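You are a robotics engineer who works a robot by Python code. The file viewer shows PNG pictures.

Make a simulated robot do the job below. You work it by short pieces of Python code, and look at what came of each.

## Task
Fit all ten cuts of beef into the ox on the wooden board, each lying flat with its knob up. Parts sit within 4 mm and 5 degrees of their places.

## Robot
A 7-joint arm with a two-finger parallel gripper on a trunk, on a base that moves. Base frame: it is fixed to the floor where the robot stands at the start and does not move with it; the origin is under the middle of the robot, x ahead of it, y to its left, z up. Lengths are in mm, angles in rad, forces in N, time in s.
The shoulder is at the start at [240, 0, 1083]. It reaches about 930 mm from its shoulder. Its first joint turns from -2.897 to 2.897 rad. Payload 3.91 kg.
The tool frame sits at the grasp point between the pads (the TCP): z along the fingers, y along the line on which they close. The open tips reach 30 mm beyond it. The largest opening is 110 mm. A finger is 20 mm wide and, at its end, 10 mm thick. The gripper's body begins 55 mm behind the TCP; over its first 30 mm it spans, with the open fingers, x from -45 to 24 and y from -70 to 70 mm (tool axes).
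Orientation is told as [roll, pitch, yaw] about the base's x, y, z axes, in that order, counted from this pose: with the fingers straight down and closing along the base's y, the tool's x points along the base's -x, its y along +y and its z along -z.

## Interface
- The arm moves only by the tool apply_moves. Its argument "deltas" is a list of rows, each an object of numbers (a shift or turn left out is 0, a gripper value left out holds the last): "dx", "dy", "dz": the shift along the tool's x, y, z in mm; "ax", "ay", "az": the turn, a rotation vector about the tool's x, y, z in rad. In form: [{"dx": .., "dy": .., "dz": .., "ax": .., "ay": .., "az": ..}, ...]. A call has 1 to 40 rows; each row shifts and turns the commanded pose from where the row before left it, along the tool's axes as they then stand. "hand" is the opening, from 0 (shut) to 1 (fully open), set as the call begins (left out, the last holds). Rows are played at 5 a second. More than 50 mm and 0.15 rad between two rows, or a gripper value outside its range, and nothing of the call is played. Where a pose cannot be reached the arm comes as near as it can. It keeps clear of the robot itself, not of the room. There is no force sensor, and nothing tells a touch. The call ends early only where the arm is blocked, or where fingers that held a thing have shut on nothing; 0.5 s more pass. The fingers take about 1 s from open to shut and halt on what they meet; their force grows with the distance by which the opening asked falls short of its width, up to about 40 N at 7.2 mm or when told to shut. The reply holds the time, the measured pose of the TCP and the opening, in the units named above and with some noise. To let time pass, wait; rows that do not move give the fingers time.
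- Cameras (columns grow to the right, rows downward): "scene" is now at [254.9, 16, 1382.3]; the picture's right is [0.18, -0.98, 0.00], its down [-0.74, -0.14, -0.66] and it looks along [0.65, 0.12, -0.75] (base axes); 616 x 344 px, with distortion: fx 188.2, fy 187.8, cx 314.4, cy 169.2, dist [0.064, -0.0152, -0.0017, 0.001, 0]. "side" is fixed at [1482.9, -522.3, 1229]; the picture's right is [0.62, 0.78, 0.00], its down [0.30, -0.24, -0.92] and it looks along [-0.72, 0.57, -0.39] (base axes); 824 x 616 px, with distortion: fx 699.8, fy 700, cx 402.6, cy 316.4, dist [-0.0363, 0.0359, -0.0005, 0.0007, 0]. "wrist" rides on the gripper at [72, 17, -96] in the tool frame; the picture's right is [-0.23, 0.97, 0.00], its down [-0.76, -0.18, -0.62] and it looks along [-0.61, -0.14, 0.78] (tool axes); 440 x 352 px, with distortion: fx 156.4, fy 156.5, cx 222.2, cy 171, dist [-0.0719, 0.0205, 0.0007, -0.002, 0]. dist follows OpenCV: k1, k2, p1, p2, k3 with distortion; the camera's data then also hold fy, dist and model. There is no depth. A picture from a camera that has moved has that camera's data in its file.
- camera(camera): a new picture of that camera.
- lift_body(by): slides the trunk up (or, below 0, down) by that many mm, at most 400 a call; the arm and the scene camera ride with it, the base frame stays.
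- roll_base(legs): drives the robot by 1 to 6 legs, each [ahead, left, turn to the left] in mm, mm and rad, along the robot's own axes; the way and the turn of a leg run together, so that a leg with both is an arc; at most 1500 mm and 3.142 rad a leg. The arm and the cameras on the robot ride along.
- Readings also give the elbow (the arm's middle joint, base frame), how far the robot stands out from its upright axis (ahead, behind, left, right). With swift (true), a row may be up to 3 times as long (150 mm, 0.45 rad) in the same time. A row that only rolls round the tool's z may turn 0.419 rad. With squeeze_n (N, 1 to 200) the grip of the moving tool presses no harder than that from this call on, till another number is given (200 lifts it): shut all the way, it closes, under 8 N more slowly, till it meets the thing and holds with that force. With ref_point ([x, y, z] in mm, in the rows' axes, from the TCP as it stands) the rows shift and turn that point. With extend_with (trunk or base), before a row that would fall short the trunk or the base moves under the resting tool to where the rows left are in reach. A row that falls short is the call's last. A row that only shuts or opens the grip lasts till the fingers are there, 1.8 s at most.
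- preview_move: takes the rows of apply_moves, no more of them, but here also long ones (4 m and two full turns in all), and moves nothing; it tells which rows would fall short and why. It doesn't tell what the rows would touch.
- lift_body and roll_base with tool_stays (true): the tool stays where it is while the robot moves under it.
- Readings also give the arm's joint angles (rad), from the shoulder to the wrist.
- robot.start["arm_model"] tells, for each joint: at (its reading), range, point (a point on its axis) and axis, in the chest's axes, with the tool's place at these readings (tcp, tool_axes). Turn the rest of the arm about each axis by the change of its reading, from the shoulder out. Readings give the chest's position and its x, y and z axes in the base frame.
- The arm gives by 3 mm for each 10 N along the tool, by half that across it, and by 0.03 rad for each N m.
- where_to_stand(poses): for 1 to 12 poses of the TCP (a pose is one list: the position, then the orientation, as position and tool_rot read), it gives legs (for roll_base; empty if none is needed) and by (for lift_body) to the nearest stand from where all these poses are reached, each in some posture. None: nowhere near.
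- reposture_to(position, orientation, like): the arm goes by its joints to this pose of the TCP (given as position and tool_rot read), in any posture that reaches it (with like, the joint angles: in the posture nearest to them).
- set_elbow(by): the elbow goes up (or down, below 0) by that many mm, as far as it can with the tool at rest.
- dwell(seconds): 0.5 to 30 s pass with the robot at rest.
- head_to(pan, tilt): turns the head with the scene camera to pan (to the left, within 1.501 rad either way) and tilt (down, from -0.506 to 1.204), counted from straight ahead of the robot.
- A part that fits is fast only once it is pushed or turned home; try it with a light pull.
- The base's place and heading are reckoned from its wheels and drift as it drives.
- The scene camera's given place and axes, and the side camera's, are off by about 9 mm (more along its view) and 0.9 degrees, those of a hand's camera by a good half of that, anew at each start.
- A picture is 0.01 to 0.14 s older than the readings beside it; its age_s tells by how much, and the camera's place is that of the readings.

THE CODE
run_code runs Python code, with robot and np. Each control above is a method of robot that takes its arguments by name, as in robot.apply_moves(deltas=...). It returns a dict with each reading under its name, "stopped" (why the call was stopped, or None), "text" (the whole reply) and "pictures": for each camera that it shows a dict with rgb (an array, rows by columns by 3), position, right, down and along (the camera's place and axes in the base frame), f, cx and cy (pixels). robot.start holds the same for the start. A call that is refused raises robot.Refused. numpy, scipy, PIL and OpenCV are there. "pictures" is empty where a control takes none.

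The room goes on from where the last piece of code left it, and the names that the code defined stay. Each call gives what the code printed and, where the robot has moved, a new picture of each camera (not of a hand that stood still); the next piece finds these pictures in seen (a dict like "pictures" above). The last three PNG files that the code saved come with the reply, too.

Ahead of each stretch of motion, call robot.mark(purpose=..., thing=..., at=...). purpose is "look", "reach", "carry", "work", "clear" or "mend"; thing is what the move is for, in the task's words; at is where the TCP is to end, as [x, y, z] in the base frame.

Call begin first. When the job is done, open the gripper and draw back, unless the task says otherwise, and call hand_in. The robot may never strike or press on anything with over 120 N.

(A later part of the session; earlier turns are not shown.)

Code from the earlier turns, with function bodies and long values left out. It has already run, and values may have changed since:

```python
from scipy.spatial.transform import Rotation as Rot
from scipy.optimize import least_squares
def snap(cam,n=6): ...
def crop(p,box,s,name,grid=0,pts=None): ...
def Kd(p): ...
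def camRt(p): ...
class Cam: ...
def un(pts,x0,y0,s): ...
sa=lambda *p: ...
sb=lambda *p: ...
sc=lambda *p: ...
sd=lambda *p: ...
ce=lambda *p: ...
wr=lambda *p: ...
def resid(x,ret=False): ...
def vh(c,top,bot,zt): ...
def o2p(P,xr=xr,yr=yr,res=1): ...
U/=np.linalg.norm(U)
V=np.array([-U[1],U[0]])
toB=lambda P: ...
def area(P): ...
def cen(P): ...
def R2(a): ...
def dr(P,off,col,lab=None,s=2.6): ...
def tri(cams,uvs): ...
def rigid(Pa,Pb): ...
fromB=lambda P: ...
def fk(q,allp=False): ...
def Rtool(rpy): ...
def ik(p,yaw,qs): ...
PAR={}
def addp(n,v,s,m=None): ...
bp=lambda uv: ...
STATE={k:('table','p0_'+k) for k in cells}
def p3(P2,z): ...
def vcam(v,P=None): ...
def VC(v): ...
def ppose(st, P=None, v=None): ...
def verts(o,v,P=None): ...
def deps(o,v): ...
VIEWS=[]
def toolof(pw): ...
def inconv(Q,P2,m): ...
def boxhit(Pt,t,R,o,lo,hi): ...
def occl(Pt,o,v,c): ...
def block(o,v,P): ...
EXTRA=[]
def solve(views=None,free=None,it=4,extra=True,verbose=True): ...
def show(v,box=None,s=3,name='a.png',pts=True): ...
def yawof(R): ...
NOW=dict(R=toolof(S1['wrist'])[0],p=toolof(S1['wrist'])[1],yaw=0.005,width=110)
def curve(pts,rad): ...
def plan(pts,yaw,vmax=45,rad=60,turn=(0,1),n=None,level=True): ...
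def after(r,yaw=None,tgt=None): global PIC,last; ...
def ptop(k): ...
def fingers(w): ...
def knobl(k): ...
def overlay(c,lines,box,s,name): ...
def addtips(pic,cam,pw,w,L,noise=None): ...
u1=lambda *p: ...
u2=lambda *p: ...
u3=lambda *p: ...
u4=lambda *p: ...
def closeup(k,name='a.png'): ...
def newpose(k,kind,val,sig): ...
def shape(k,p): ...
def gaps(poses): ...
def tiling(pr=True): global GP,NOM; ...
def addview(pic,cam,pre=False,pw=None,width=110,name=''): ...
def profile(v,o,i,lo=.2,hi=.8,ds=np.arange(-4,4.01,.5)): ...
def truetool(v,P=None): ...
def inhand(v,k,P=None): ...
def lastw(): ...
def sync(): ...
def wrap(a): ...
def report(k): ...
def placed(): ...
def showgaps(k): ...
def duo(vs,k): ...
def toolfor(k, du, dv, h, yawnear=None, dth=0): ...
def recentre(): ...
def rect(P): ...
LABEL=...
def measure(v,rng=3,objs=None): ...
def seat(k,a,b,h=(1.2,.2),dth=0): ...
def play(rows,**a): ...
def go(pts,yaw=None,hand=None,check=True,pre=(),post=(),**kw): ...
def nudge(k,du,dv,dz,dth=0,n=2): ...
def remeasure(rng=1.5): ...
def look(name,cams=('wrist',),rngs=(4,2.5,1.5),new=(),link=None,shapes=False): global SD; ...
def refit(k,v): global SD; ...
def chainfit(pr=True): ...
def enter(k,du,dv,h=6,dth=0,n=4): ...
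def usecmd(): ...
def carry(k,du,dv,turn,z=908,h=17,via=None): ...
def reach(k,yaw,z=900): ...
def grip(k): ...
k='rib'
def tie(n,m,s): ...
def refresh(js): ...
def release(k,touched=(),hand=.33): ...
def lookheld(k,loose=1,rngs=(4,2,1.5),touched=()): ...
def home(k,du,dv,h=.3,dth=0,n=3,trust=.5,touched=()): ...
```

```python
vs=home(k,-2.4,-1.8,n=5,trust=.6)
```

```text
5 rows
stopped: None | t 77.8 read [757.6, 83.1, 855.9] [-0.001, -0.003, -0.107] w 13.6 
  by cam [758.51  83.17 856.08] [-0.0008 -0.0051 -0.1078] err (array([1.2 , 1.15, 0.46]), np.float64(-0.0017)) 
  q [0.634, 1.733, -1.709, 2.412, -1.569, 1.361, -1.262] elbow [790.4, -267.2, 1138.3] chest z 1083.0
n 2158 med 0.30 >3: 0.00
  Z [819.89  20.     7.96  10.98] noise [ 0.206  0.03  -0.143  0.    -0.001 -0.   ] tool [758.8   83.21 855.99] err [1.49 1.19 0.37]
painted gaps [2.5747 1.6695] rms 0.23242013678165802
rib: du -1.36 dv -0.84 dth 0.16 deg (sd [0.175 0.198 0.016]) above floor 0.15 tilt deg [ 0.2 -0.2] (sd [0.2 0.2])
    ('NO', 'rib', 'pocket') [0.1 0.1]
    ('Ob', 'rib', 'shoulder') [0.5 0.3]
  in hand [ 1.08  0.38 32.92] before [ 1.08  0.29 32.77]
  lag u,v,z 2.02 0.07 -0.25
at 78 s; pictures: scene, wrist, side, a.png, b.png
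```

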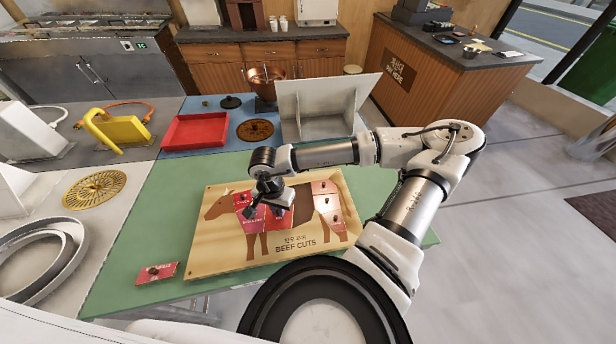

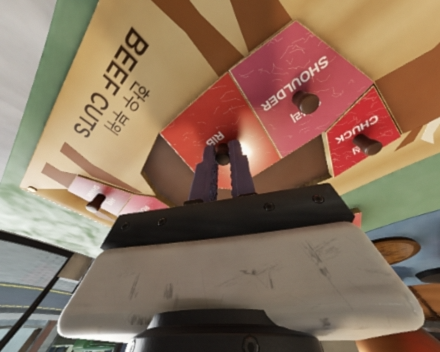

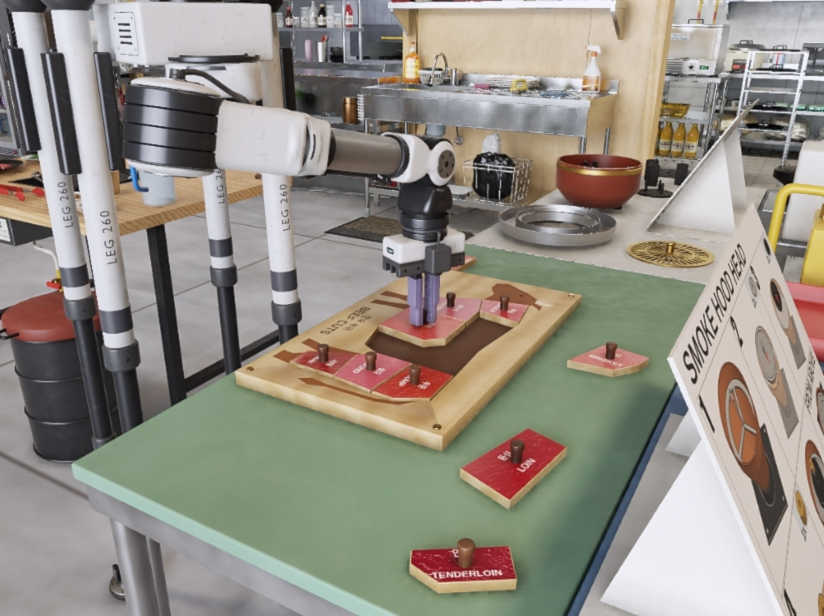

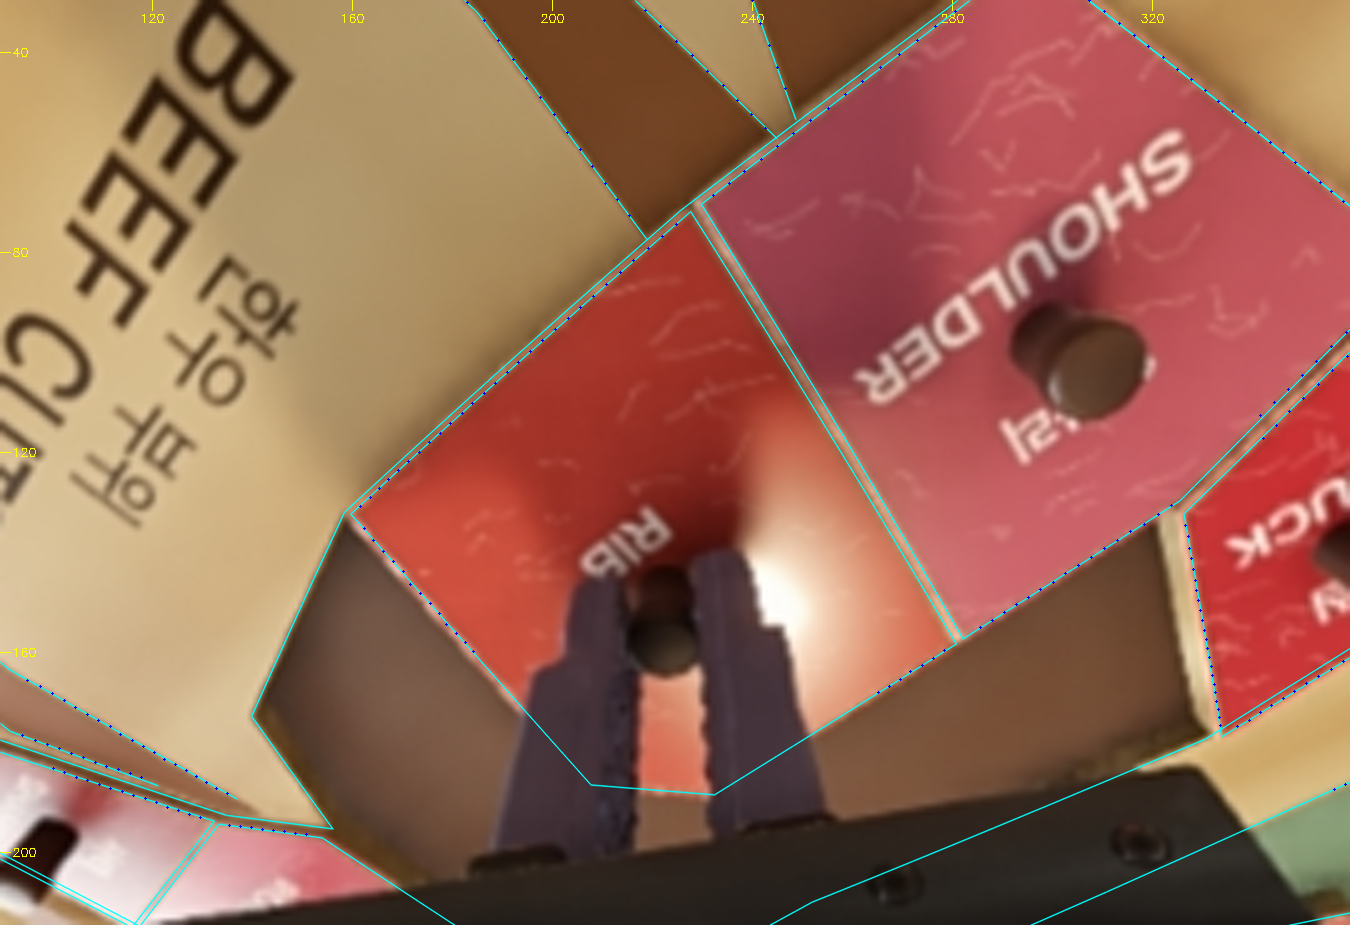

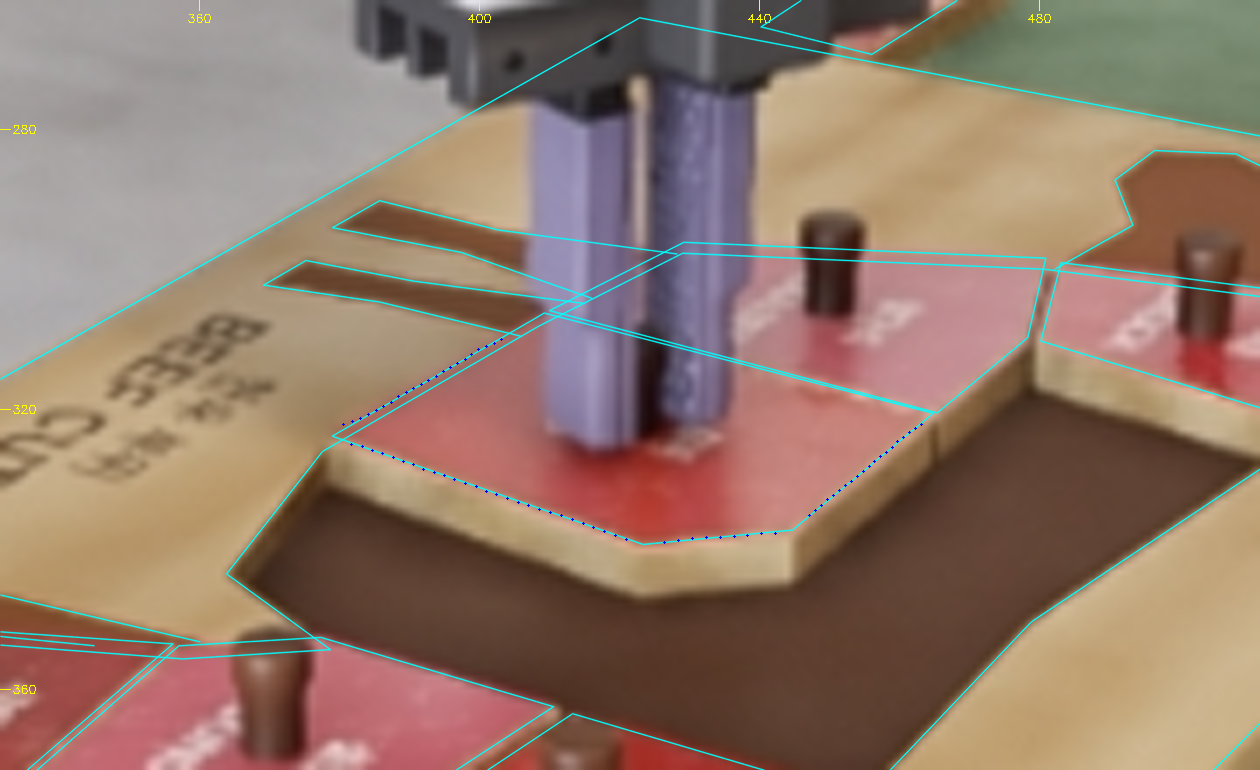

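```python
vs=release(k,['shoulder'])
k='brisket'; vs=reach(k,15)
```

```text
stopped: None | t 78.6 read [755.5, 84.9, 854.7] [-0.004, 0.001, -0.107] w 36.8 
  by cam [756.25  84.09 854.5 ] [-0.0043  0.0038 -0.1069] err None 
  q [0.63, 1.73, -1.712, 2.412, -1.566, 1.361, -1.26] elbow [793.5, -266.4, 1134.8] chest z 1083.0
n 2234 med 0.30 >3: 0.00
  Z [819.88  19.99   7.96  10.98] noise [-0.001 -0.227  0.283  0.001 -0.002 -0.001] tool [756.49  83.96 854.93] err None
painted gaps [2.5694 1.6763] rms 0.22821546078422292
rib: du -1.63 dv -0.79 dth 0.17 deg (sd [0.172 0.2   0.016])
    ('NO', 'rib', 'pocket') [0.1 0.2]
    ('Ob', 'rib', 'shoulder') [ 0.2 -0. ]
12 rows
stopped: None | t 81.4 read [983.5, 232.4, 845.1] [-0.007, -0.004, 0.258] w 36.8 
  by cam [983.82 230.92 845.15] [-0.0056 -0.0007  0.2578] err (array([-0.06,  0.42,  0.98]), np.float64(-0.004)) 
  q [0.134, 1.623, -1.721, 1.417, -1.499, 1.435, -2.122] elbow [847.4, -96.9, 1095.5] chest z 1083.1
n 2280 med 0.30 >3: 0.00
  Z [819.9   19.99   7.96  10.97] noise [-0.259  0.73  -0.686  0.002  0.001  0.001] tool [983.43 231.89 844.37] err [-0.45  1.4   0.2 ]
n 2272 med 0.30 >3: 0.00
painted gaps [2.5606 1.6851] rms 0.22869232702577058
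round: du 0.19 dv -2.22 dth 0.29 deg (sd [0.158 0.153 0.016])
rib: du -1.56 dv -0.77 dth 0.12 deg (sd [0.167 0.188 0.016])
shank: du -0.93 dv -1.33 dth 0.21 deg (sd [0.19  0.173 0.015])
shoulder: du -0.62 dv -0.91 dth -0.00 deg (sd [0.173 0.179 0.016])
rump: du 0.14 dv 0.04 dth 0.62 deg (sd [0.164 0.164 0.016])
neck: du 0.50 dv 0.63 dth -0.22 deg (sd [0.172 0.172 0.017])
knob in tool [-0.1037 -1.4103 33.4901]
at 81 s; pictures: scene, wrist, side, a.png, b.png
```

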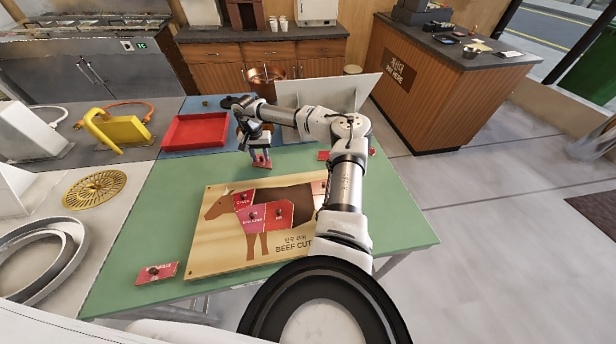

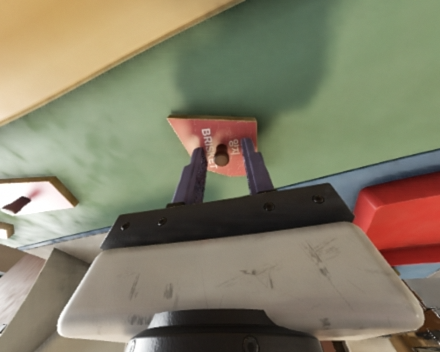

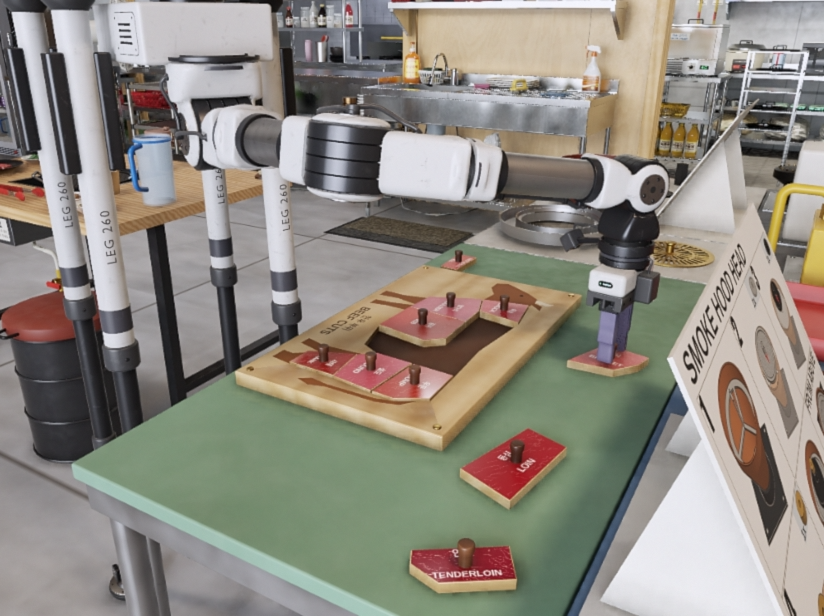

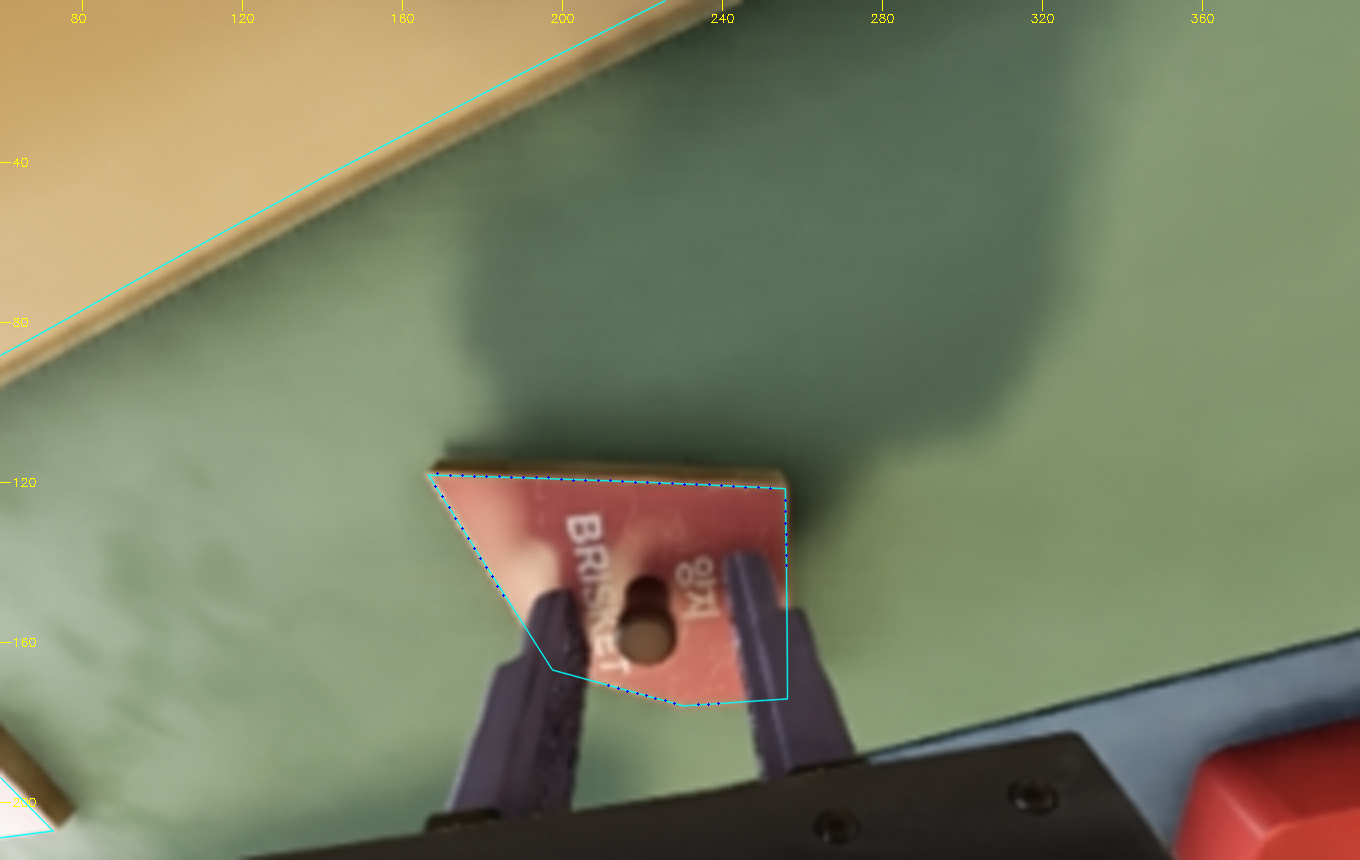

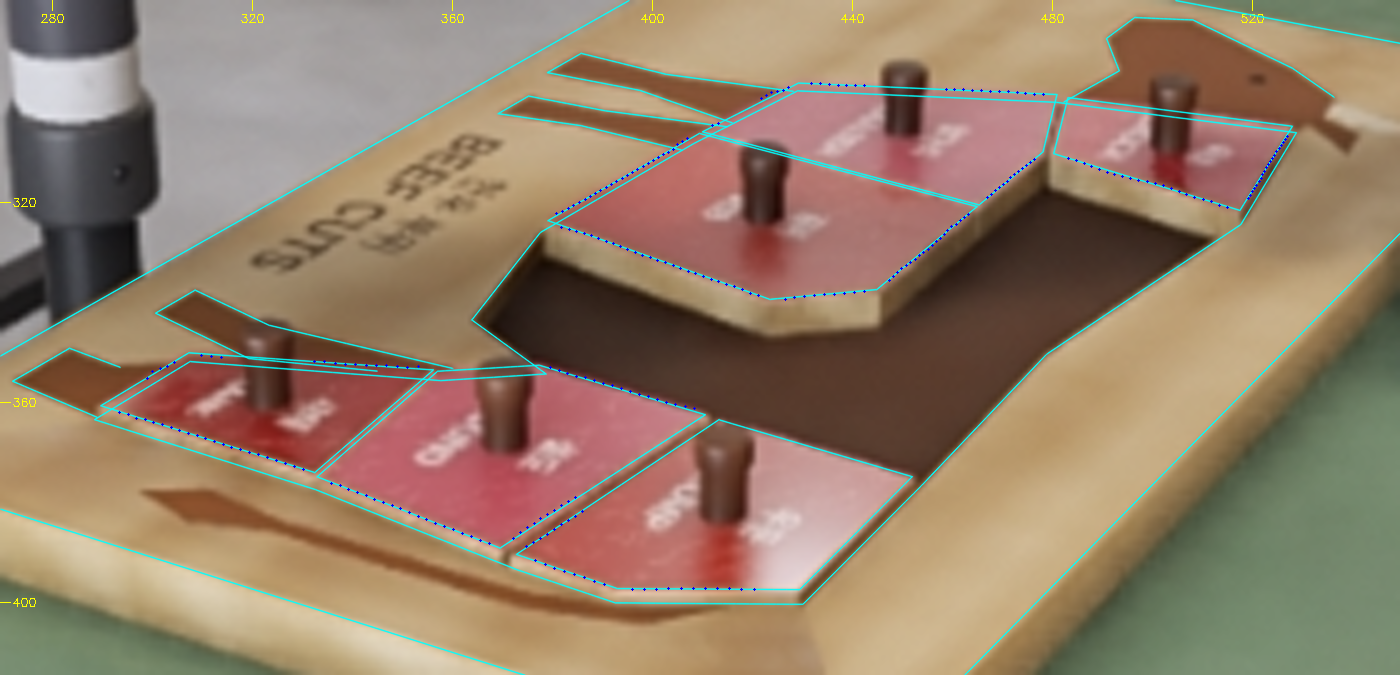

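```python
from scipy.optimize import linprog
def gvec(k,d):
    ps=placed(); ps[k]=np.r_[NOM[k][:2]+d[0]*U+d[1]*V,NOM[k][2]+np.radians(d[2])]
    return np.concatenate([v-(.7 if kk[2]=='pocket' else 1.4) for kk,v in gaps(ps).items() if k in kk[1:]])
def middle(k,want=3.0):
    s=least_squares(lambda d:np.r_[np.maximum(want-gvec(k,d),0)**1.5,.03*d],np.zeros(3)); print('middle',s.x.round(2),gvec(k,s.x).round(1)); return s.x
vs=grip(k); m=middle(k)
vs=carry(k,m[0],m[1],-77,z=910,h=15)
```

```text
stopped: None | t 82.3 read [983.5, 232.4, 845.1] [-0.007, -0.004, 0.258] w 13.4 
  by cam [983.84 230.9  845.26] [-0.0059 -0.0008  0.2578] err None 
  q [0.134, 1.625, -1.721, 1.417, -1.499, 1.435, -2.122] elbow [847.4, -96.9, 1095.5] chest z 1083.1
n 2288 med 0.30 >3: 0.00
  Z [819.92  19.98   7.95  10.97] noise [-0.2    0.633 -0.722  0.001  0.001  0.   ] tool [983.5  231.72 844.44] err None
knob in tool [-0.1908  0.2677 33.5255]
painted gaps [2.5561 1.6851] rms 0.2309968927593272
middle [-0.01  3.64  0.72] [1.9 2.3 1.7 2.4 2.6 2.3 4.5 3.8]
[783.7859  10.0129 871.4677] -63.28538079413777
17 rows
stopped: None | t 86.3 read [782.1, 10.6, 872.3] [-0.003, 0.001, -1.101] w 13.4 
  by cam [782.15  10.5  871.12] [-0.0044  0.005  -1.1015] err (array([-1.64,  0.48, -0.34]), np.float64(0.0031)) 
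  q [0.895, 1.805, -1.688, 2.44, -1.501, 1.319, -0.515] elbow [733.6, -338.5, 1164.4] chest z 1083.7
n 2342 med 0.31 >3: 0.00
  Z [819.93  19.98   7.96  10.97] noise [ 0.923 -0.141 -0.171 -0.    -0.001 -0.001] tool [783.13  10.31 870.99] err [-0.66  0.3  -0.47]
painted gaps [2.5697 1.693 ] rms 0.22637812807962676
brisket: du -0.22 dv 3.06 dth 0.14 deg (sd [0.18  0.199 0.017]) above floor 14.10 tilt deg [-0.  -0.2] (sd [0.3 0.2])
    ('Lf', 'round', 'brisket') [2.  2.2]
    ('Ne', 'rib', 'brisket') [1.8 1.8]
    ('LM', 'brisket', 'pocket') [2.4 2.4]
    ('MN', 'brisket', 'pocket') [3.9 3.8]
  in hand [-0.6   0.23 33.94] before [-0.32  0.27 33.84]
  lag u,v,z -0.5 -0.47 -0.46
at 86 s; pictures: scene, wrist, side, a.png, b.png
```

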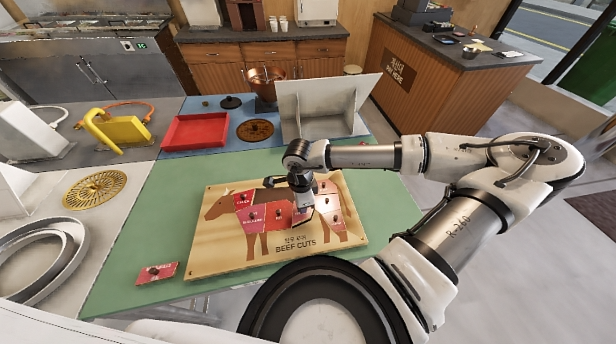

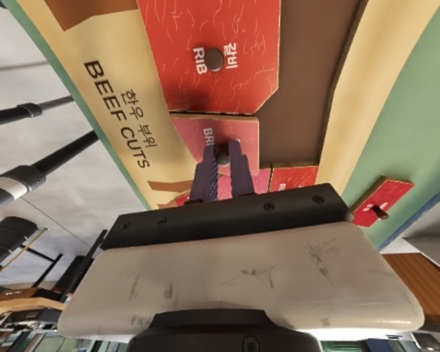

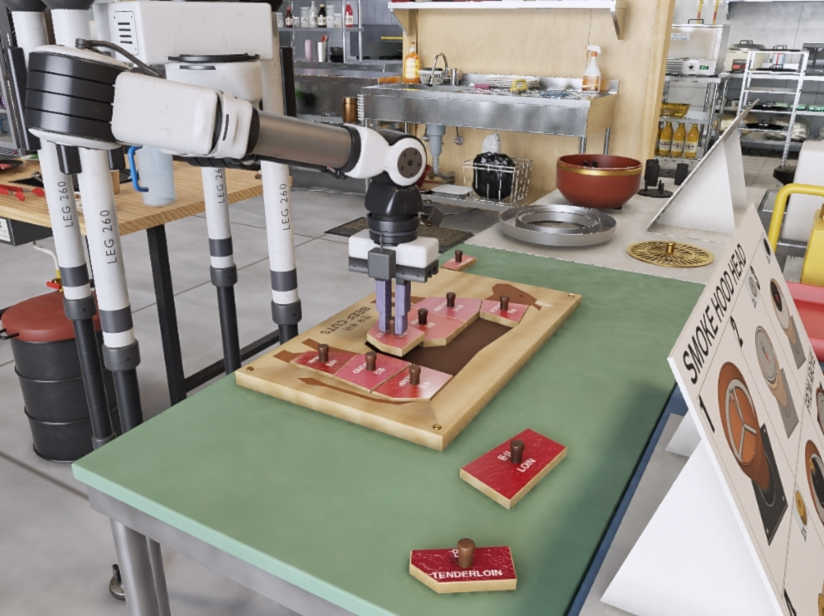

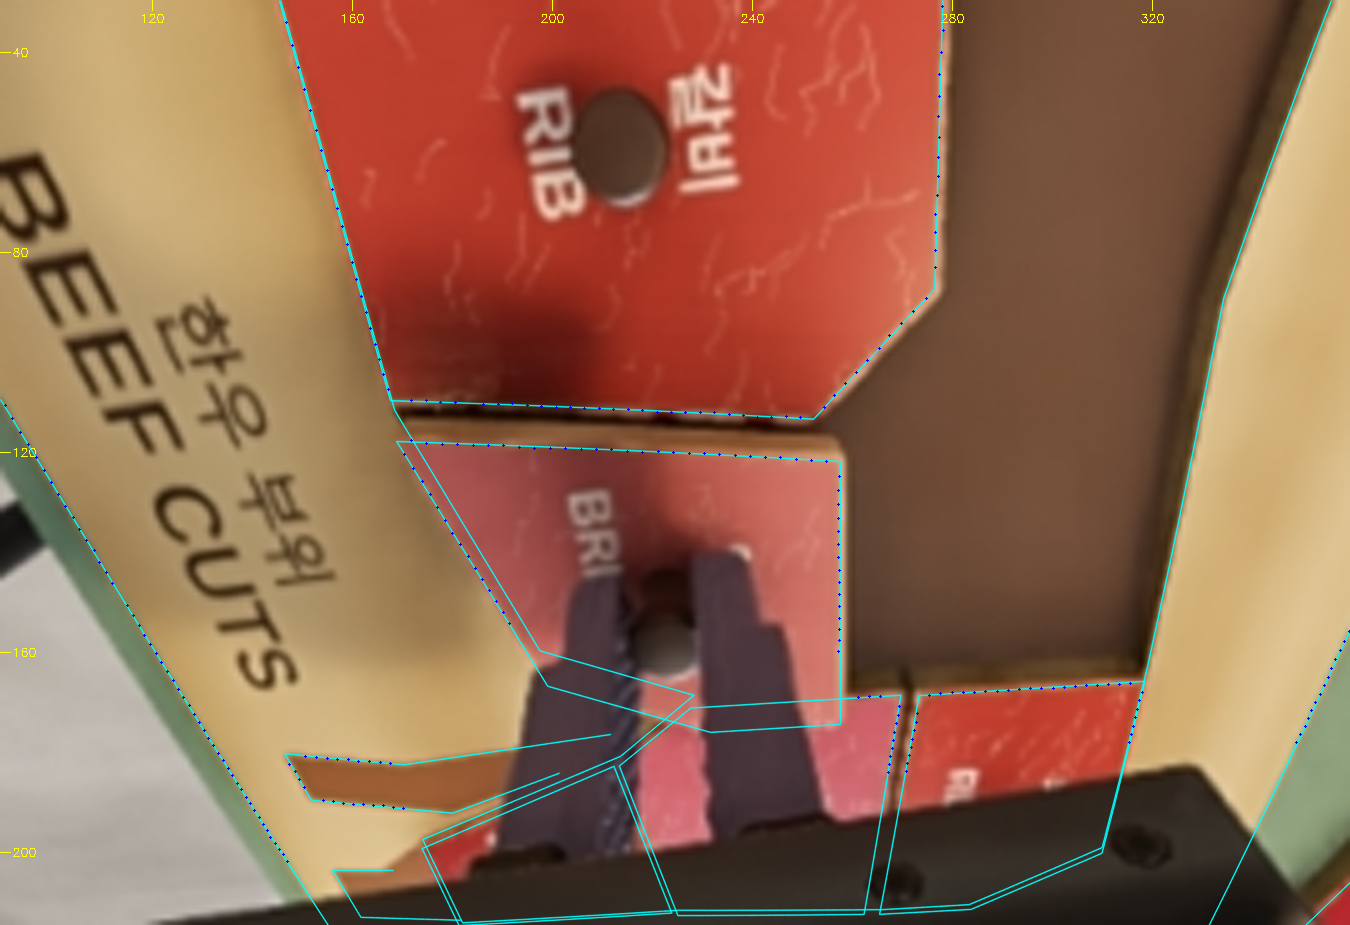

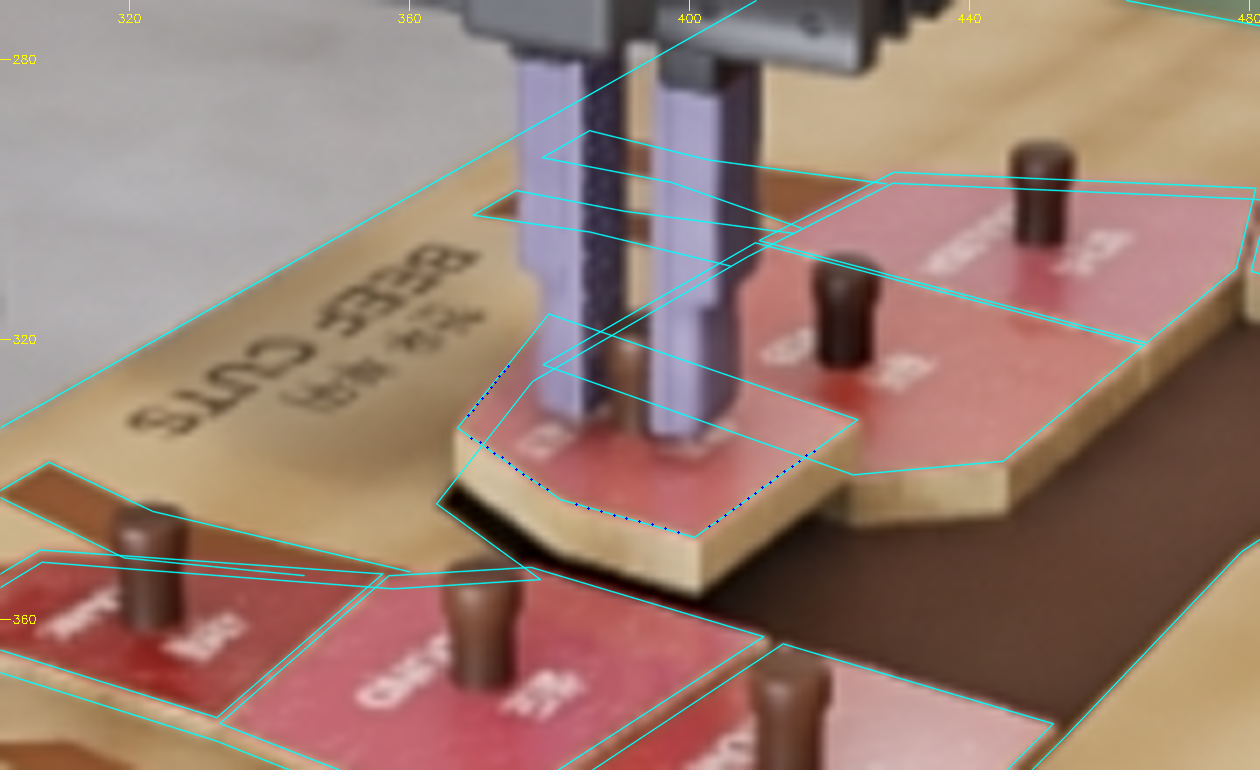

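```python
def home(k,du,dv,h=.3,dth=0,n=3,trust=.5,touched=(),f=.3):
    p=PAR[STATE[k][1]]; Z=PAR['Z']; d=np.r_[NOM[k][:2]+du*U+dv*V-p[:2],Z[0]-Z[2]+Z[3]+h-p[3]]+trust*chainfit(False)[:3]
    T=NOW['p']+d; robot.mark(purpose='work',thing=LABEL[k]+' cut of beef',at=list(T))
    go([NOW['p']+d*[f,f,.88],T],NOW['yaw']+wrap(NOM[k][2]+np.radians(dth)-p[2]),n=n,rad=2.5,level=False); return lookheld(k,2,(2.5,1.5),touched)
vs=home(k,-.6,-2.0,n=6,f=.06,dth=.1)
```

```text
6 rows
stopped: None | t 87.9 read [778.2, 7.7, 858.2] [0.002, 0.0, -1.104] w 13.4 
  by cam [778.22   8.66 856.53] [ 0.0039  0.0001 -1.1063] err (array([ 0.25, -0.32, -0.43]), np.float64(-0.0036)) 
  q [0.895, 1.792, -1.726, 2.456, -1.55, 1.3, -0.49] elbow [730.3, -340.6, 1158.4] chest z 1083.7
n 2396 med 0.31 >3: 0.00
  Z [819.88  19.97   7.95  10.97] noise [ 0.706 -0.406  1.897  0.001  0.002  0.   ] tool [778.71   8.35 858.31] err [ 0.74 -0.62  1.35]
painted gaps [2.586 1.692] rms 0.22473457643834782
brisket: du -0.45 dv -1.55 dth 0.24 deg (sd [0.18  0.215 0.017]) above floor 1.17 tilt deg [ 1.3 -0.5] (sd [0.5 0.3])
    ('Lf', 'round', 'brisket') [2.1 2.3]
    ('Ne', 'rib', 'brisket') [2.6 2.6]
    ('LM', 'brisket', 'pocket') [0.5 0.5]
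    ('MN', 'brisket', 'pocket') [-0.5 -0.7]
  in hand [-0.08  0.26 34.24] before [-0.54  0.22 33.97]
  lag u,v,z 0.31 -0.05 0.93
at 88 s; pictures: scene, wrist, side, a.png, b.png
```

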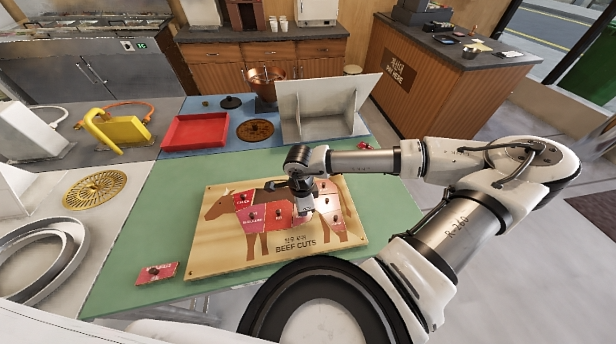

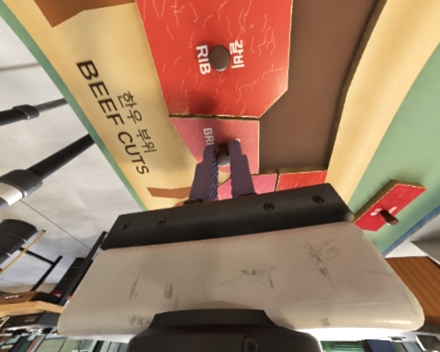

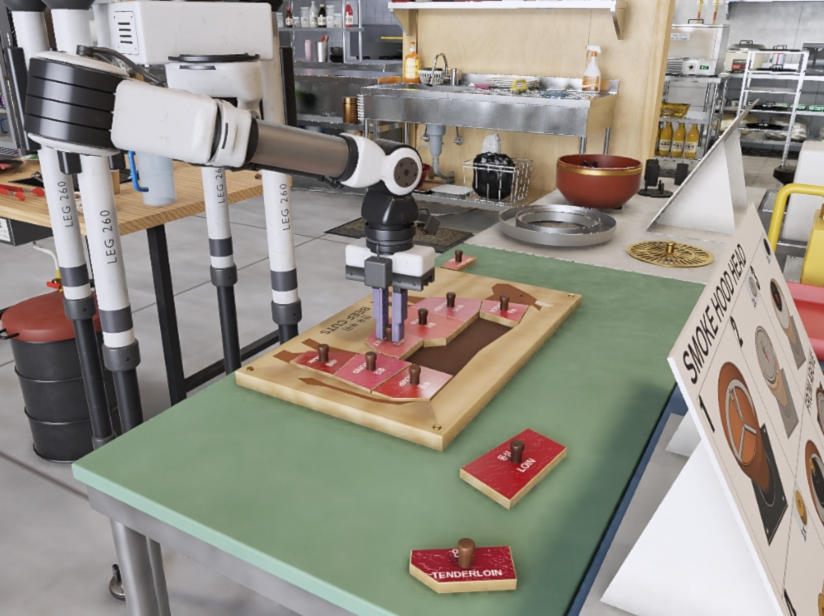

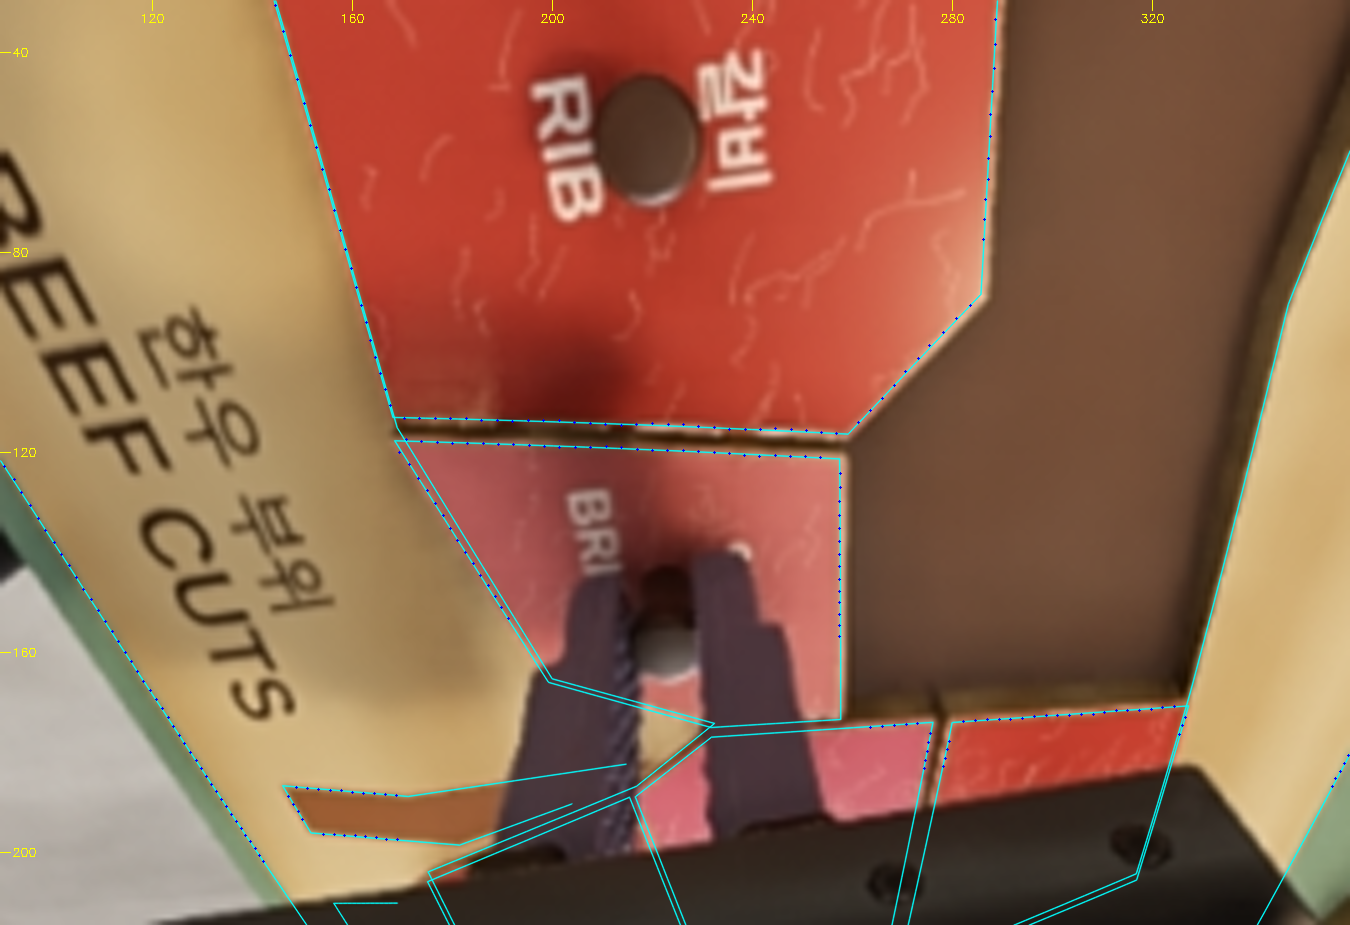

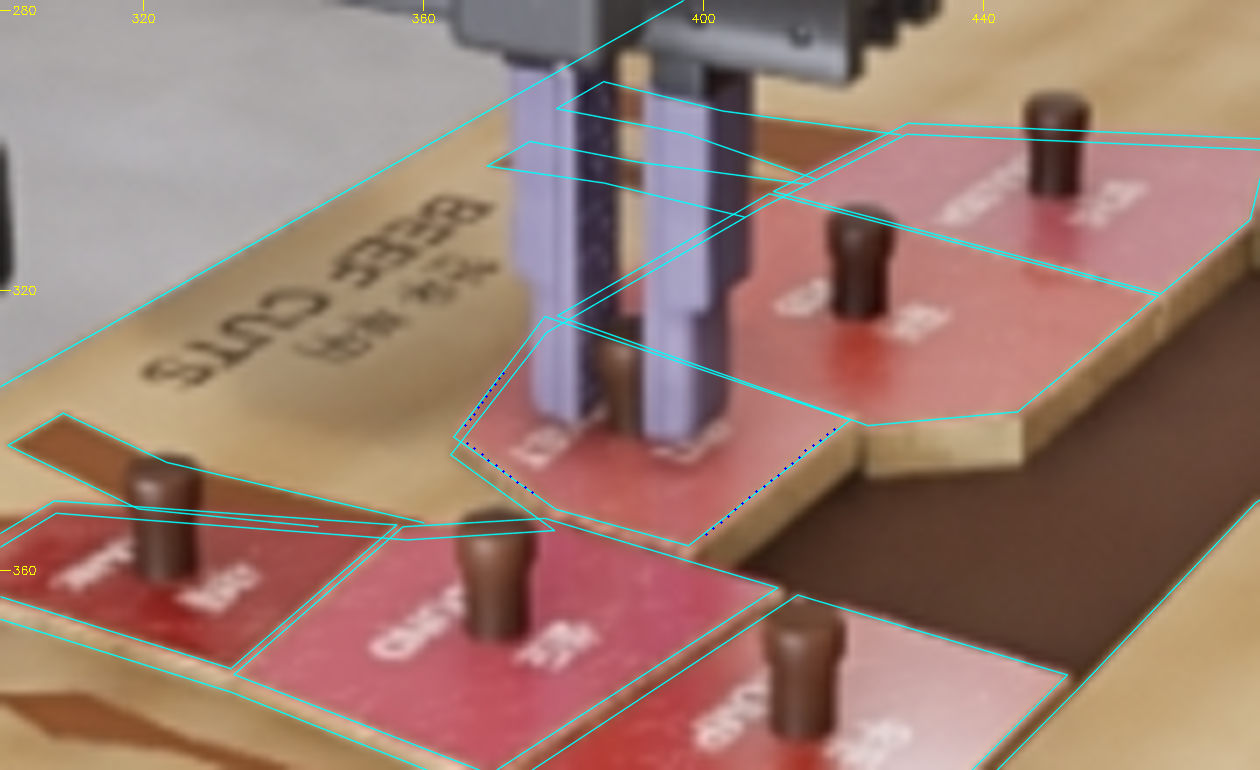

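```python
vs=release(k)
k='loin'; vs=reach(k,10)
```

```text
stopped: None | t 88.9 read [778.1, 8.2, 856.3] [0.004, -0.002, -1.104] w 36.2 
  by cam [777.51   8.83 856.86] [ 0.0006 -0.0009 -1.106 ] err None 
  q [0.895, 1.791, -1.73, 2.459, -1.555, 1.3, -0.487] elbow [730.3, -340.6, 1158.4] chest z 1083.7
n 2446 med 0.31 >3: 0.00
  Z [819.86  19.97   7.96  10.97] noise [-0.027 -0.645  0.516  0.001 -0.001 -0.   ] tool [777.6    8.28 857.32] err None
painted gaps [2.6084 1.6909] rms 0.220100445858917
brisket: du -1.16 dv -1.17 dth -0.17 deg (sd [0.184 0.163 0.017])
    ('Lf', 'round', 'brisket') [2.8 2.8]
    ('Ne', 'rib', 'brisket') [2.2 1.6]
    ('LM', 'brisket', 'pocket') [1.2 1.4]
    ('MN', 'brisket', 'pocket') [-0.   0.2]
15 rows
stopped: None | t 92.2 read [1075.2, -51.3, 843.0] [-0.002, -0.003, 0.179] w 36.2 
  by cam [1076.48  -51.16  845.01] [-0.0014 -0.0026  0.1777] err (array([ 1.82, -0.3 ,  0.85]), np.float64(0.0032)) 
  q [0.648, 1.614, -1.714, 1.419, -1.508, 1.435, -2.55] elbow [794.1, -275.4, 1097.3] chest z 1083.7
n 2488 med 0.31 >3: 0.00
  Z [819.88  19.97   7.95  10.97] noise [-0.812 -0.106 -0.785 -0.001  0.002 -0.   ] tool [1075.46  -51.41  844.07] err [ 0.8  -0.54 -0.09]
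n 2478 med 0.31 >3: 0.00
painted gaps [2.5999 1.6975] rms 0.2204811742355727
round: du 0.20 dv -2.26 dth 0.28 deg (sd [0.151 0.147 0.016])
rib: du -1.82 dv -0.72 dth 0.17 deg (sd [0.147 0.146 0.015])
shank: du -0.92 dv -1.35 dth 0.28 deg (sd [0.183 0.168 0.015])
brisket: du -1.15 dv -1.18 dth -0.25 deg (sd [0.173 0.159 0.017])
shoulder: du -0.66 dv -0.87 dth -0.00 deg (sd [0.165 0.173 0.016])
rump: du 0.17 dv 0.09 dth 0.55 deg (sd [0.153 0.151 0.016])
neck: du 0.47 dv 0.62 dth -0.21 deg (sd [0.164 0.165 0.017])
knob in tool [ 0.6221  0.7868 33.1929]
at 92 s; pictures: scene, wrist, side, a.png, b.png
```

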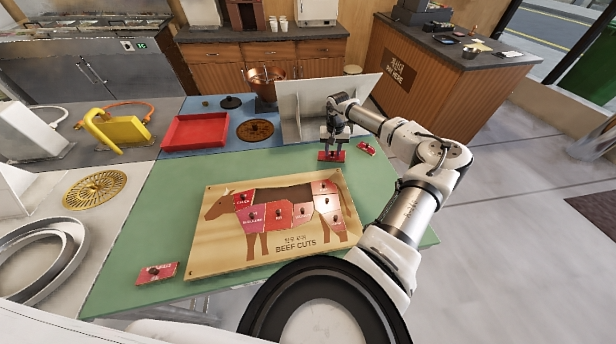

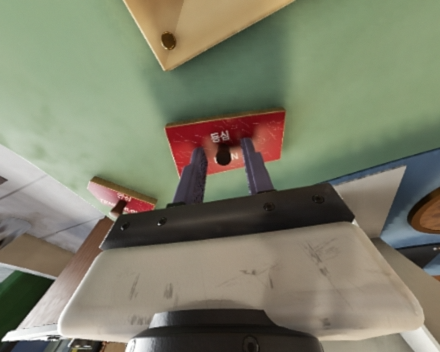

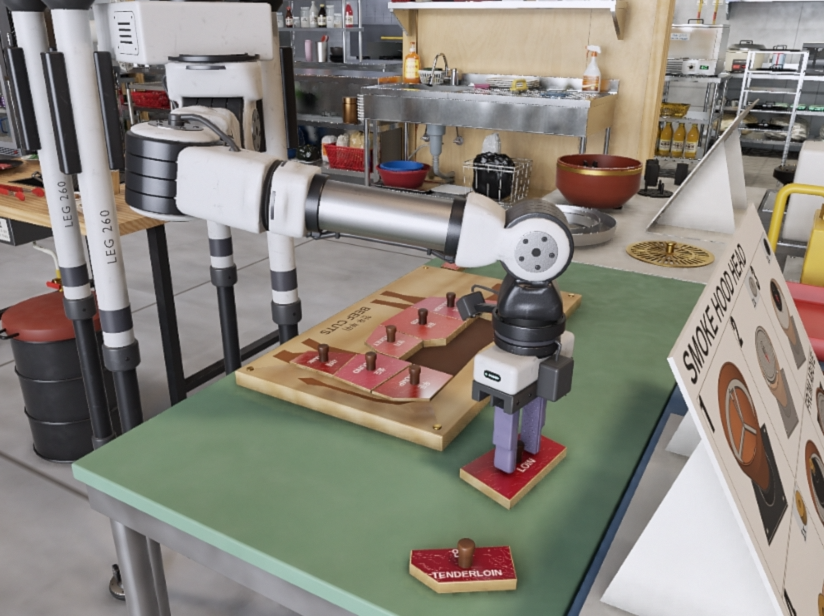

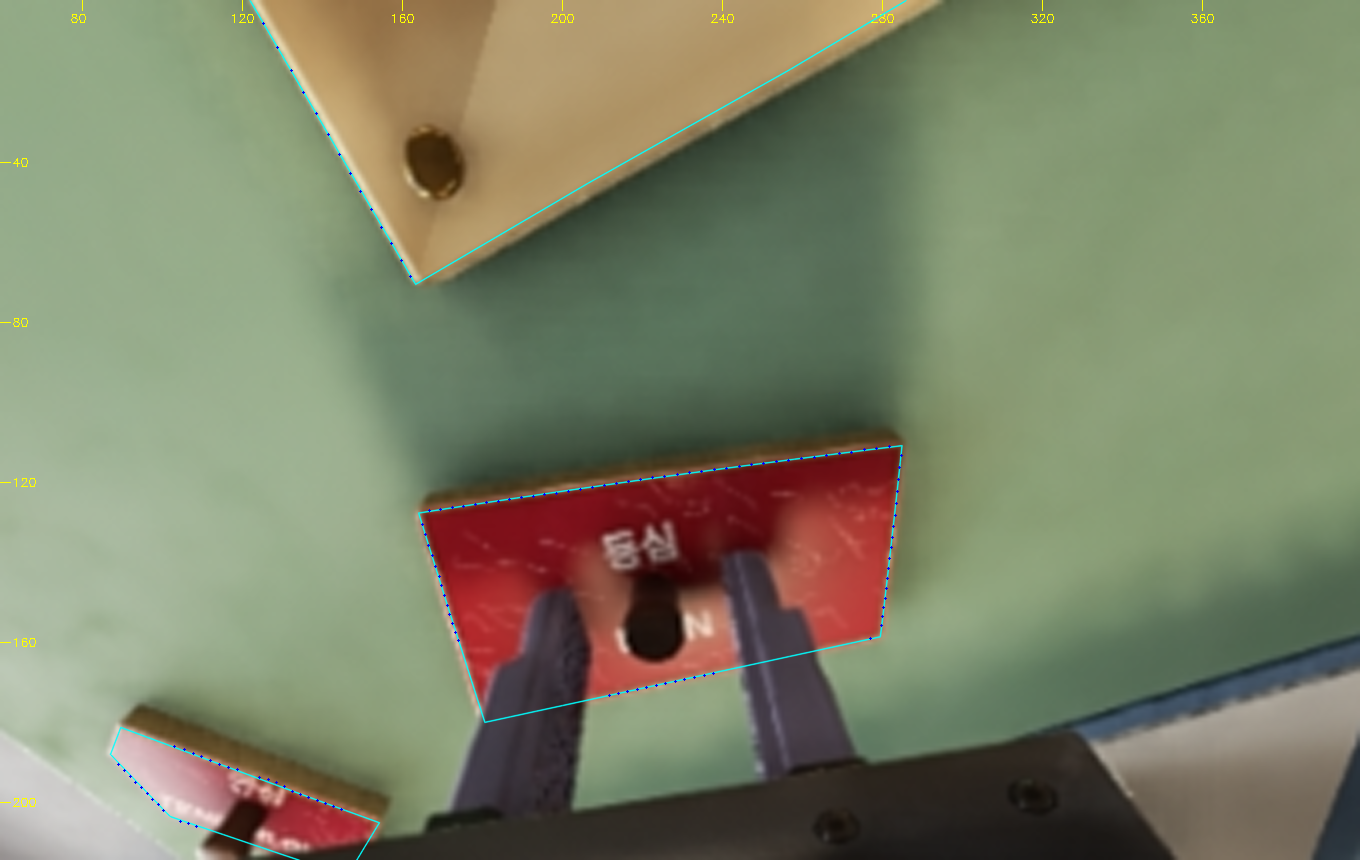

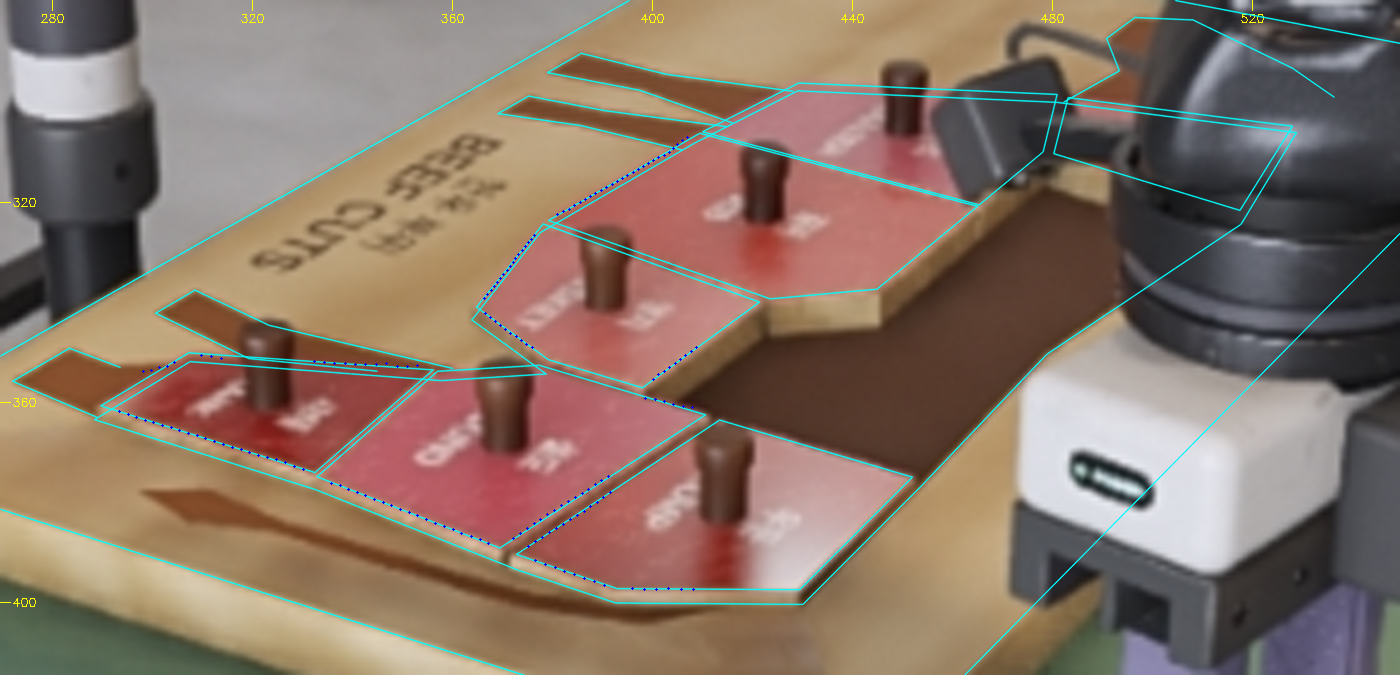

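```python
vs=grip(k); m=middle(k)
vs=carry(k,m[0],m[1],-170,z=912,h=15)
```

```text
stopped: None | t 93.2 read [1075.1, -51.8, 842.9] [-0.002, -0.003, 0.179] w 13.1 
  by cam [1076.41  -51.59  844.93] [-0.0015 -0.0029  0.1774] err None 
  q [0.648, 1.614, -1.714, 1.419, -1.508, 1.435, -2.55] elbow [794.1, -275.4, 1097.3] chest z 1083.7
n 2502 med 0.32 >3: 0.00
  Z [819.89  19.96   7.95  10.97] noise [-0.743 -0.239 -0.84  -0.001  0.002 -0.   ] tool [1075.48  -51.94  843.96] err None
knob in tool [ 0.5589  0.3816 33.0502]
painted gaps [2.5905 1.6982] rms 0.22080034353635222
middle [ 1.44 -0.26 -0.14] [1.7 1.5 1.2 1.3 1.8 2.  2.4 2.3]
[825.7892 137.5189 870.9645] -159.88991918387612
33 rows
stopped: None | t 100.0 read [822.6, 136.7, 870.4] [0.001, 0.003, -2.794] w 13.1 
  by cam [824.92 137.46 870.85] [ 0.0032 -0.0001 -2.7937] err (array([-0.87, -0.06, -0.11]), np.float64(-0.003)) 
  q [0.461, 1.866, -1.761, 2.145, -1.419, 1.257, 1.29] elbow [808.4, -207.2, 1179.7] chest z 1083.3
n 2564 med 0.32 >3: 0.01
  Z [819.88  19.95   7.93  10.98] noise [ 0.129  0.425  0.019  0.002 -0.001  0.   ] tool [825.17 138.06 870.76] err [-0.62  0.54 -0.2 ]
painted gaps [2.6117 1.6923] rms 0.2216848428009756
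loin: du 0.43 dv -0.56 dth -0.14 deg (sd [0.197 0.183 0.016]) above floor 14.96 tilt deg [ 0.1 -0.5] (sd [0.2 0.3])
    ('bc', 'rib', 'loin') [1.5 1.3]
    ('BC', 'loin', 'pocket') [1.6 1.7]
    ('ab', 'loin', 'shoulder') [1.5 1.8]
    ('Ba', 'loin', 'neck') [1.5 1.4]
  in hand [ 0.56  0.03 32.88] before [ 0.58  0.26 32.97]
  lag u,v,z -0.72 -0.35 -0.19
at 100 s; pictures: scene, wrist, side, a.png, b.png
```

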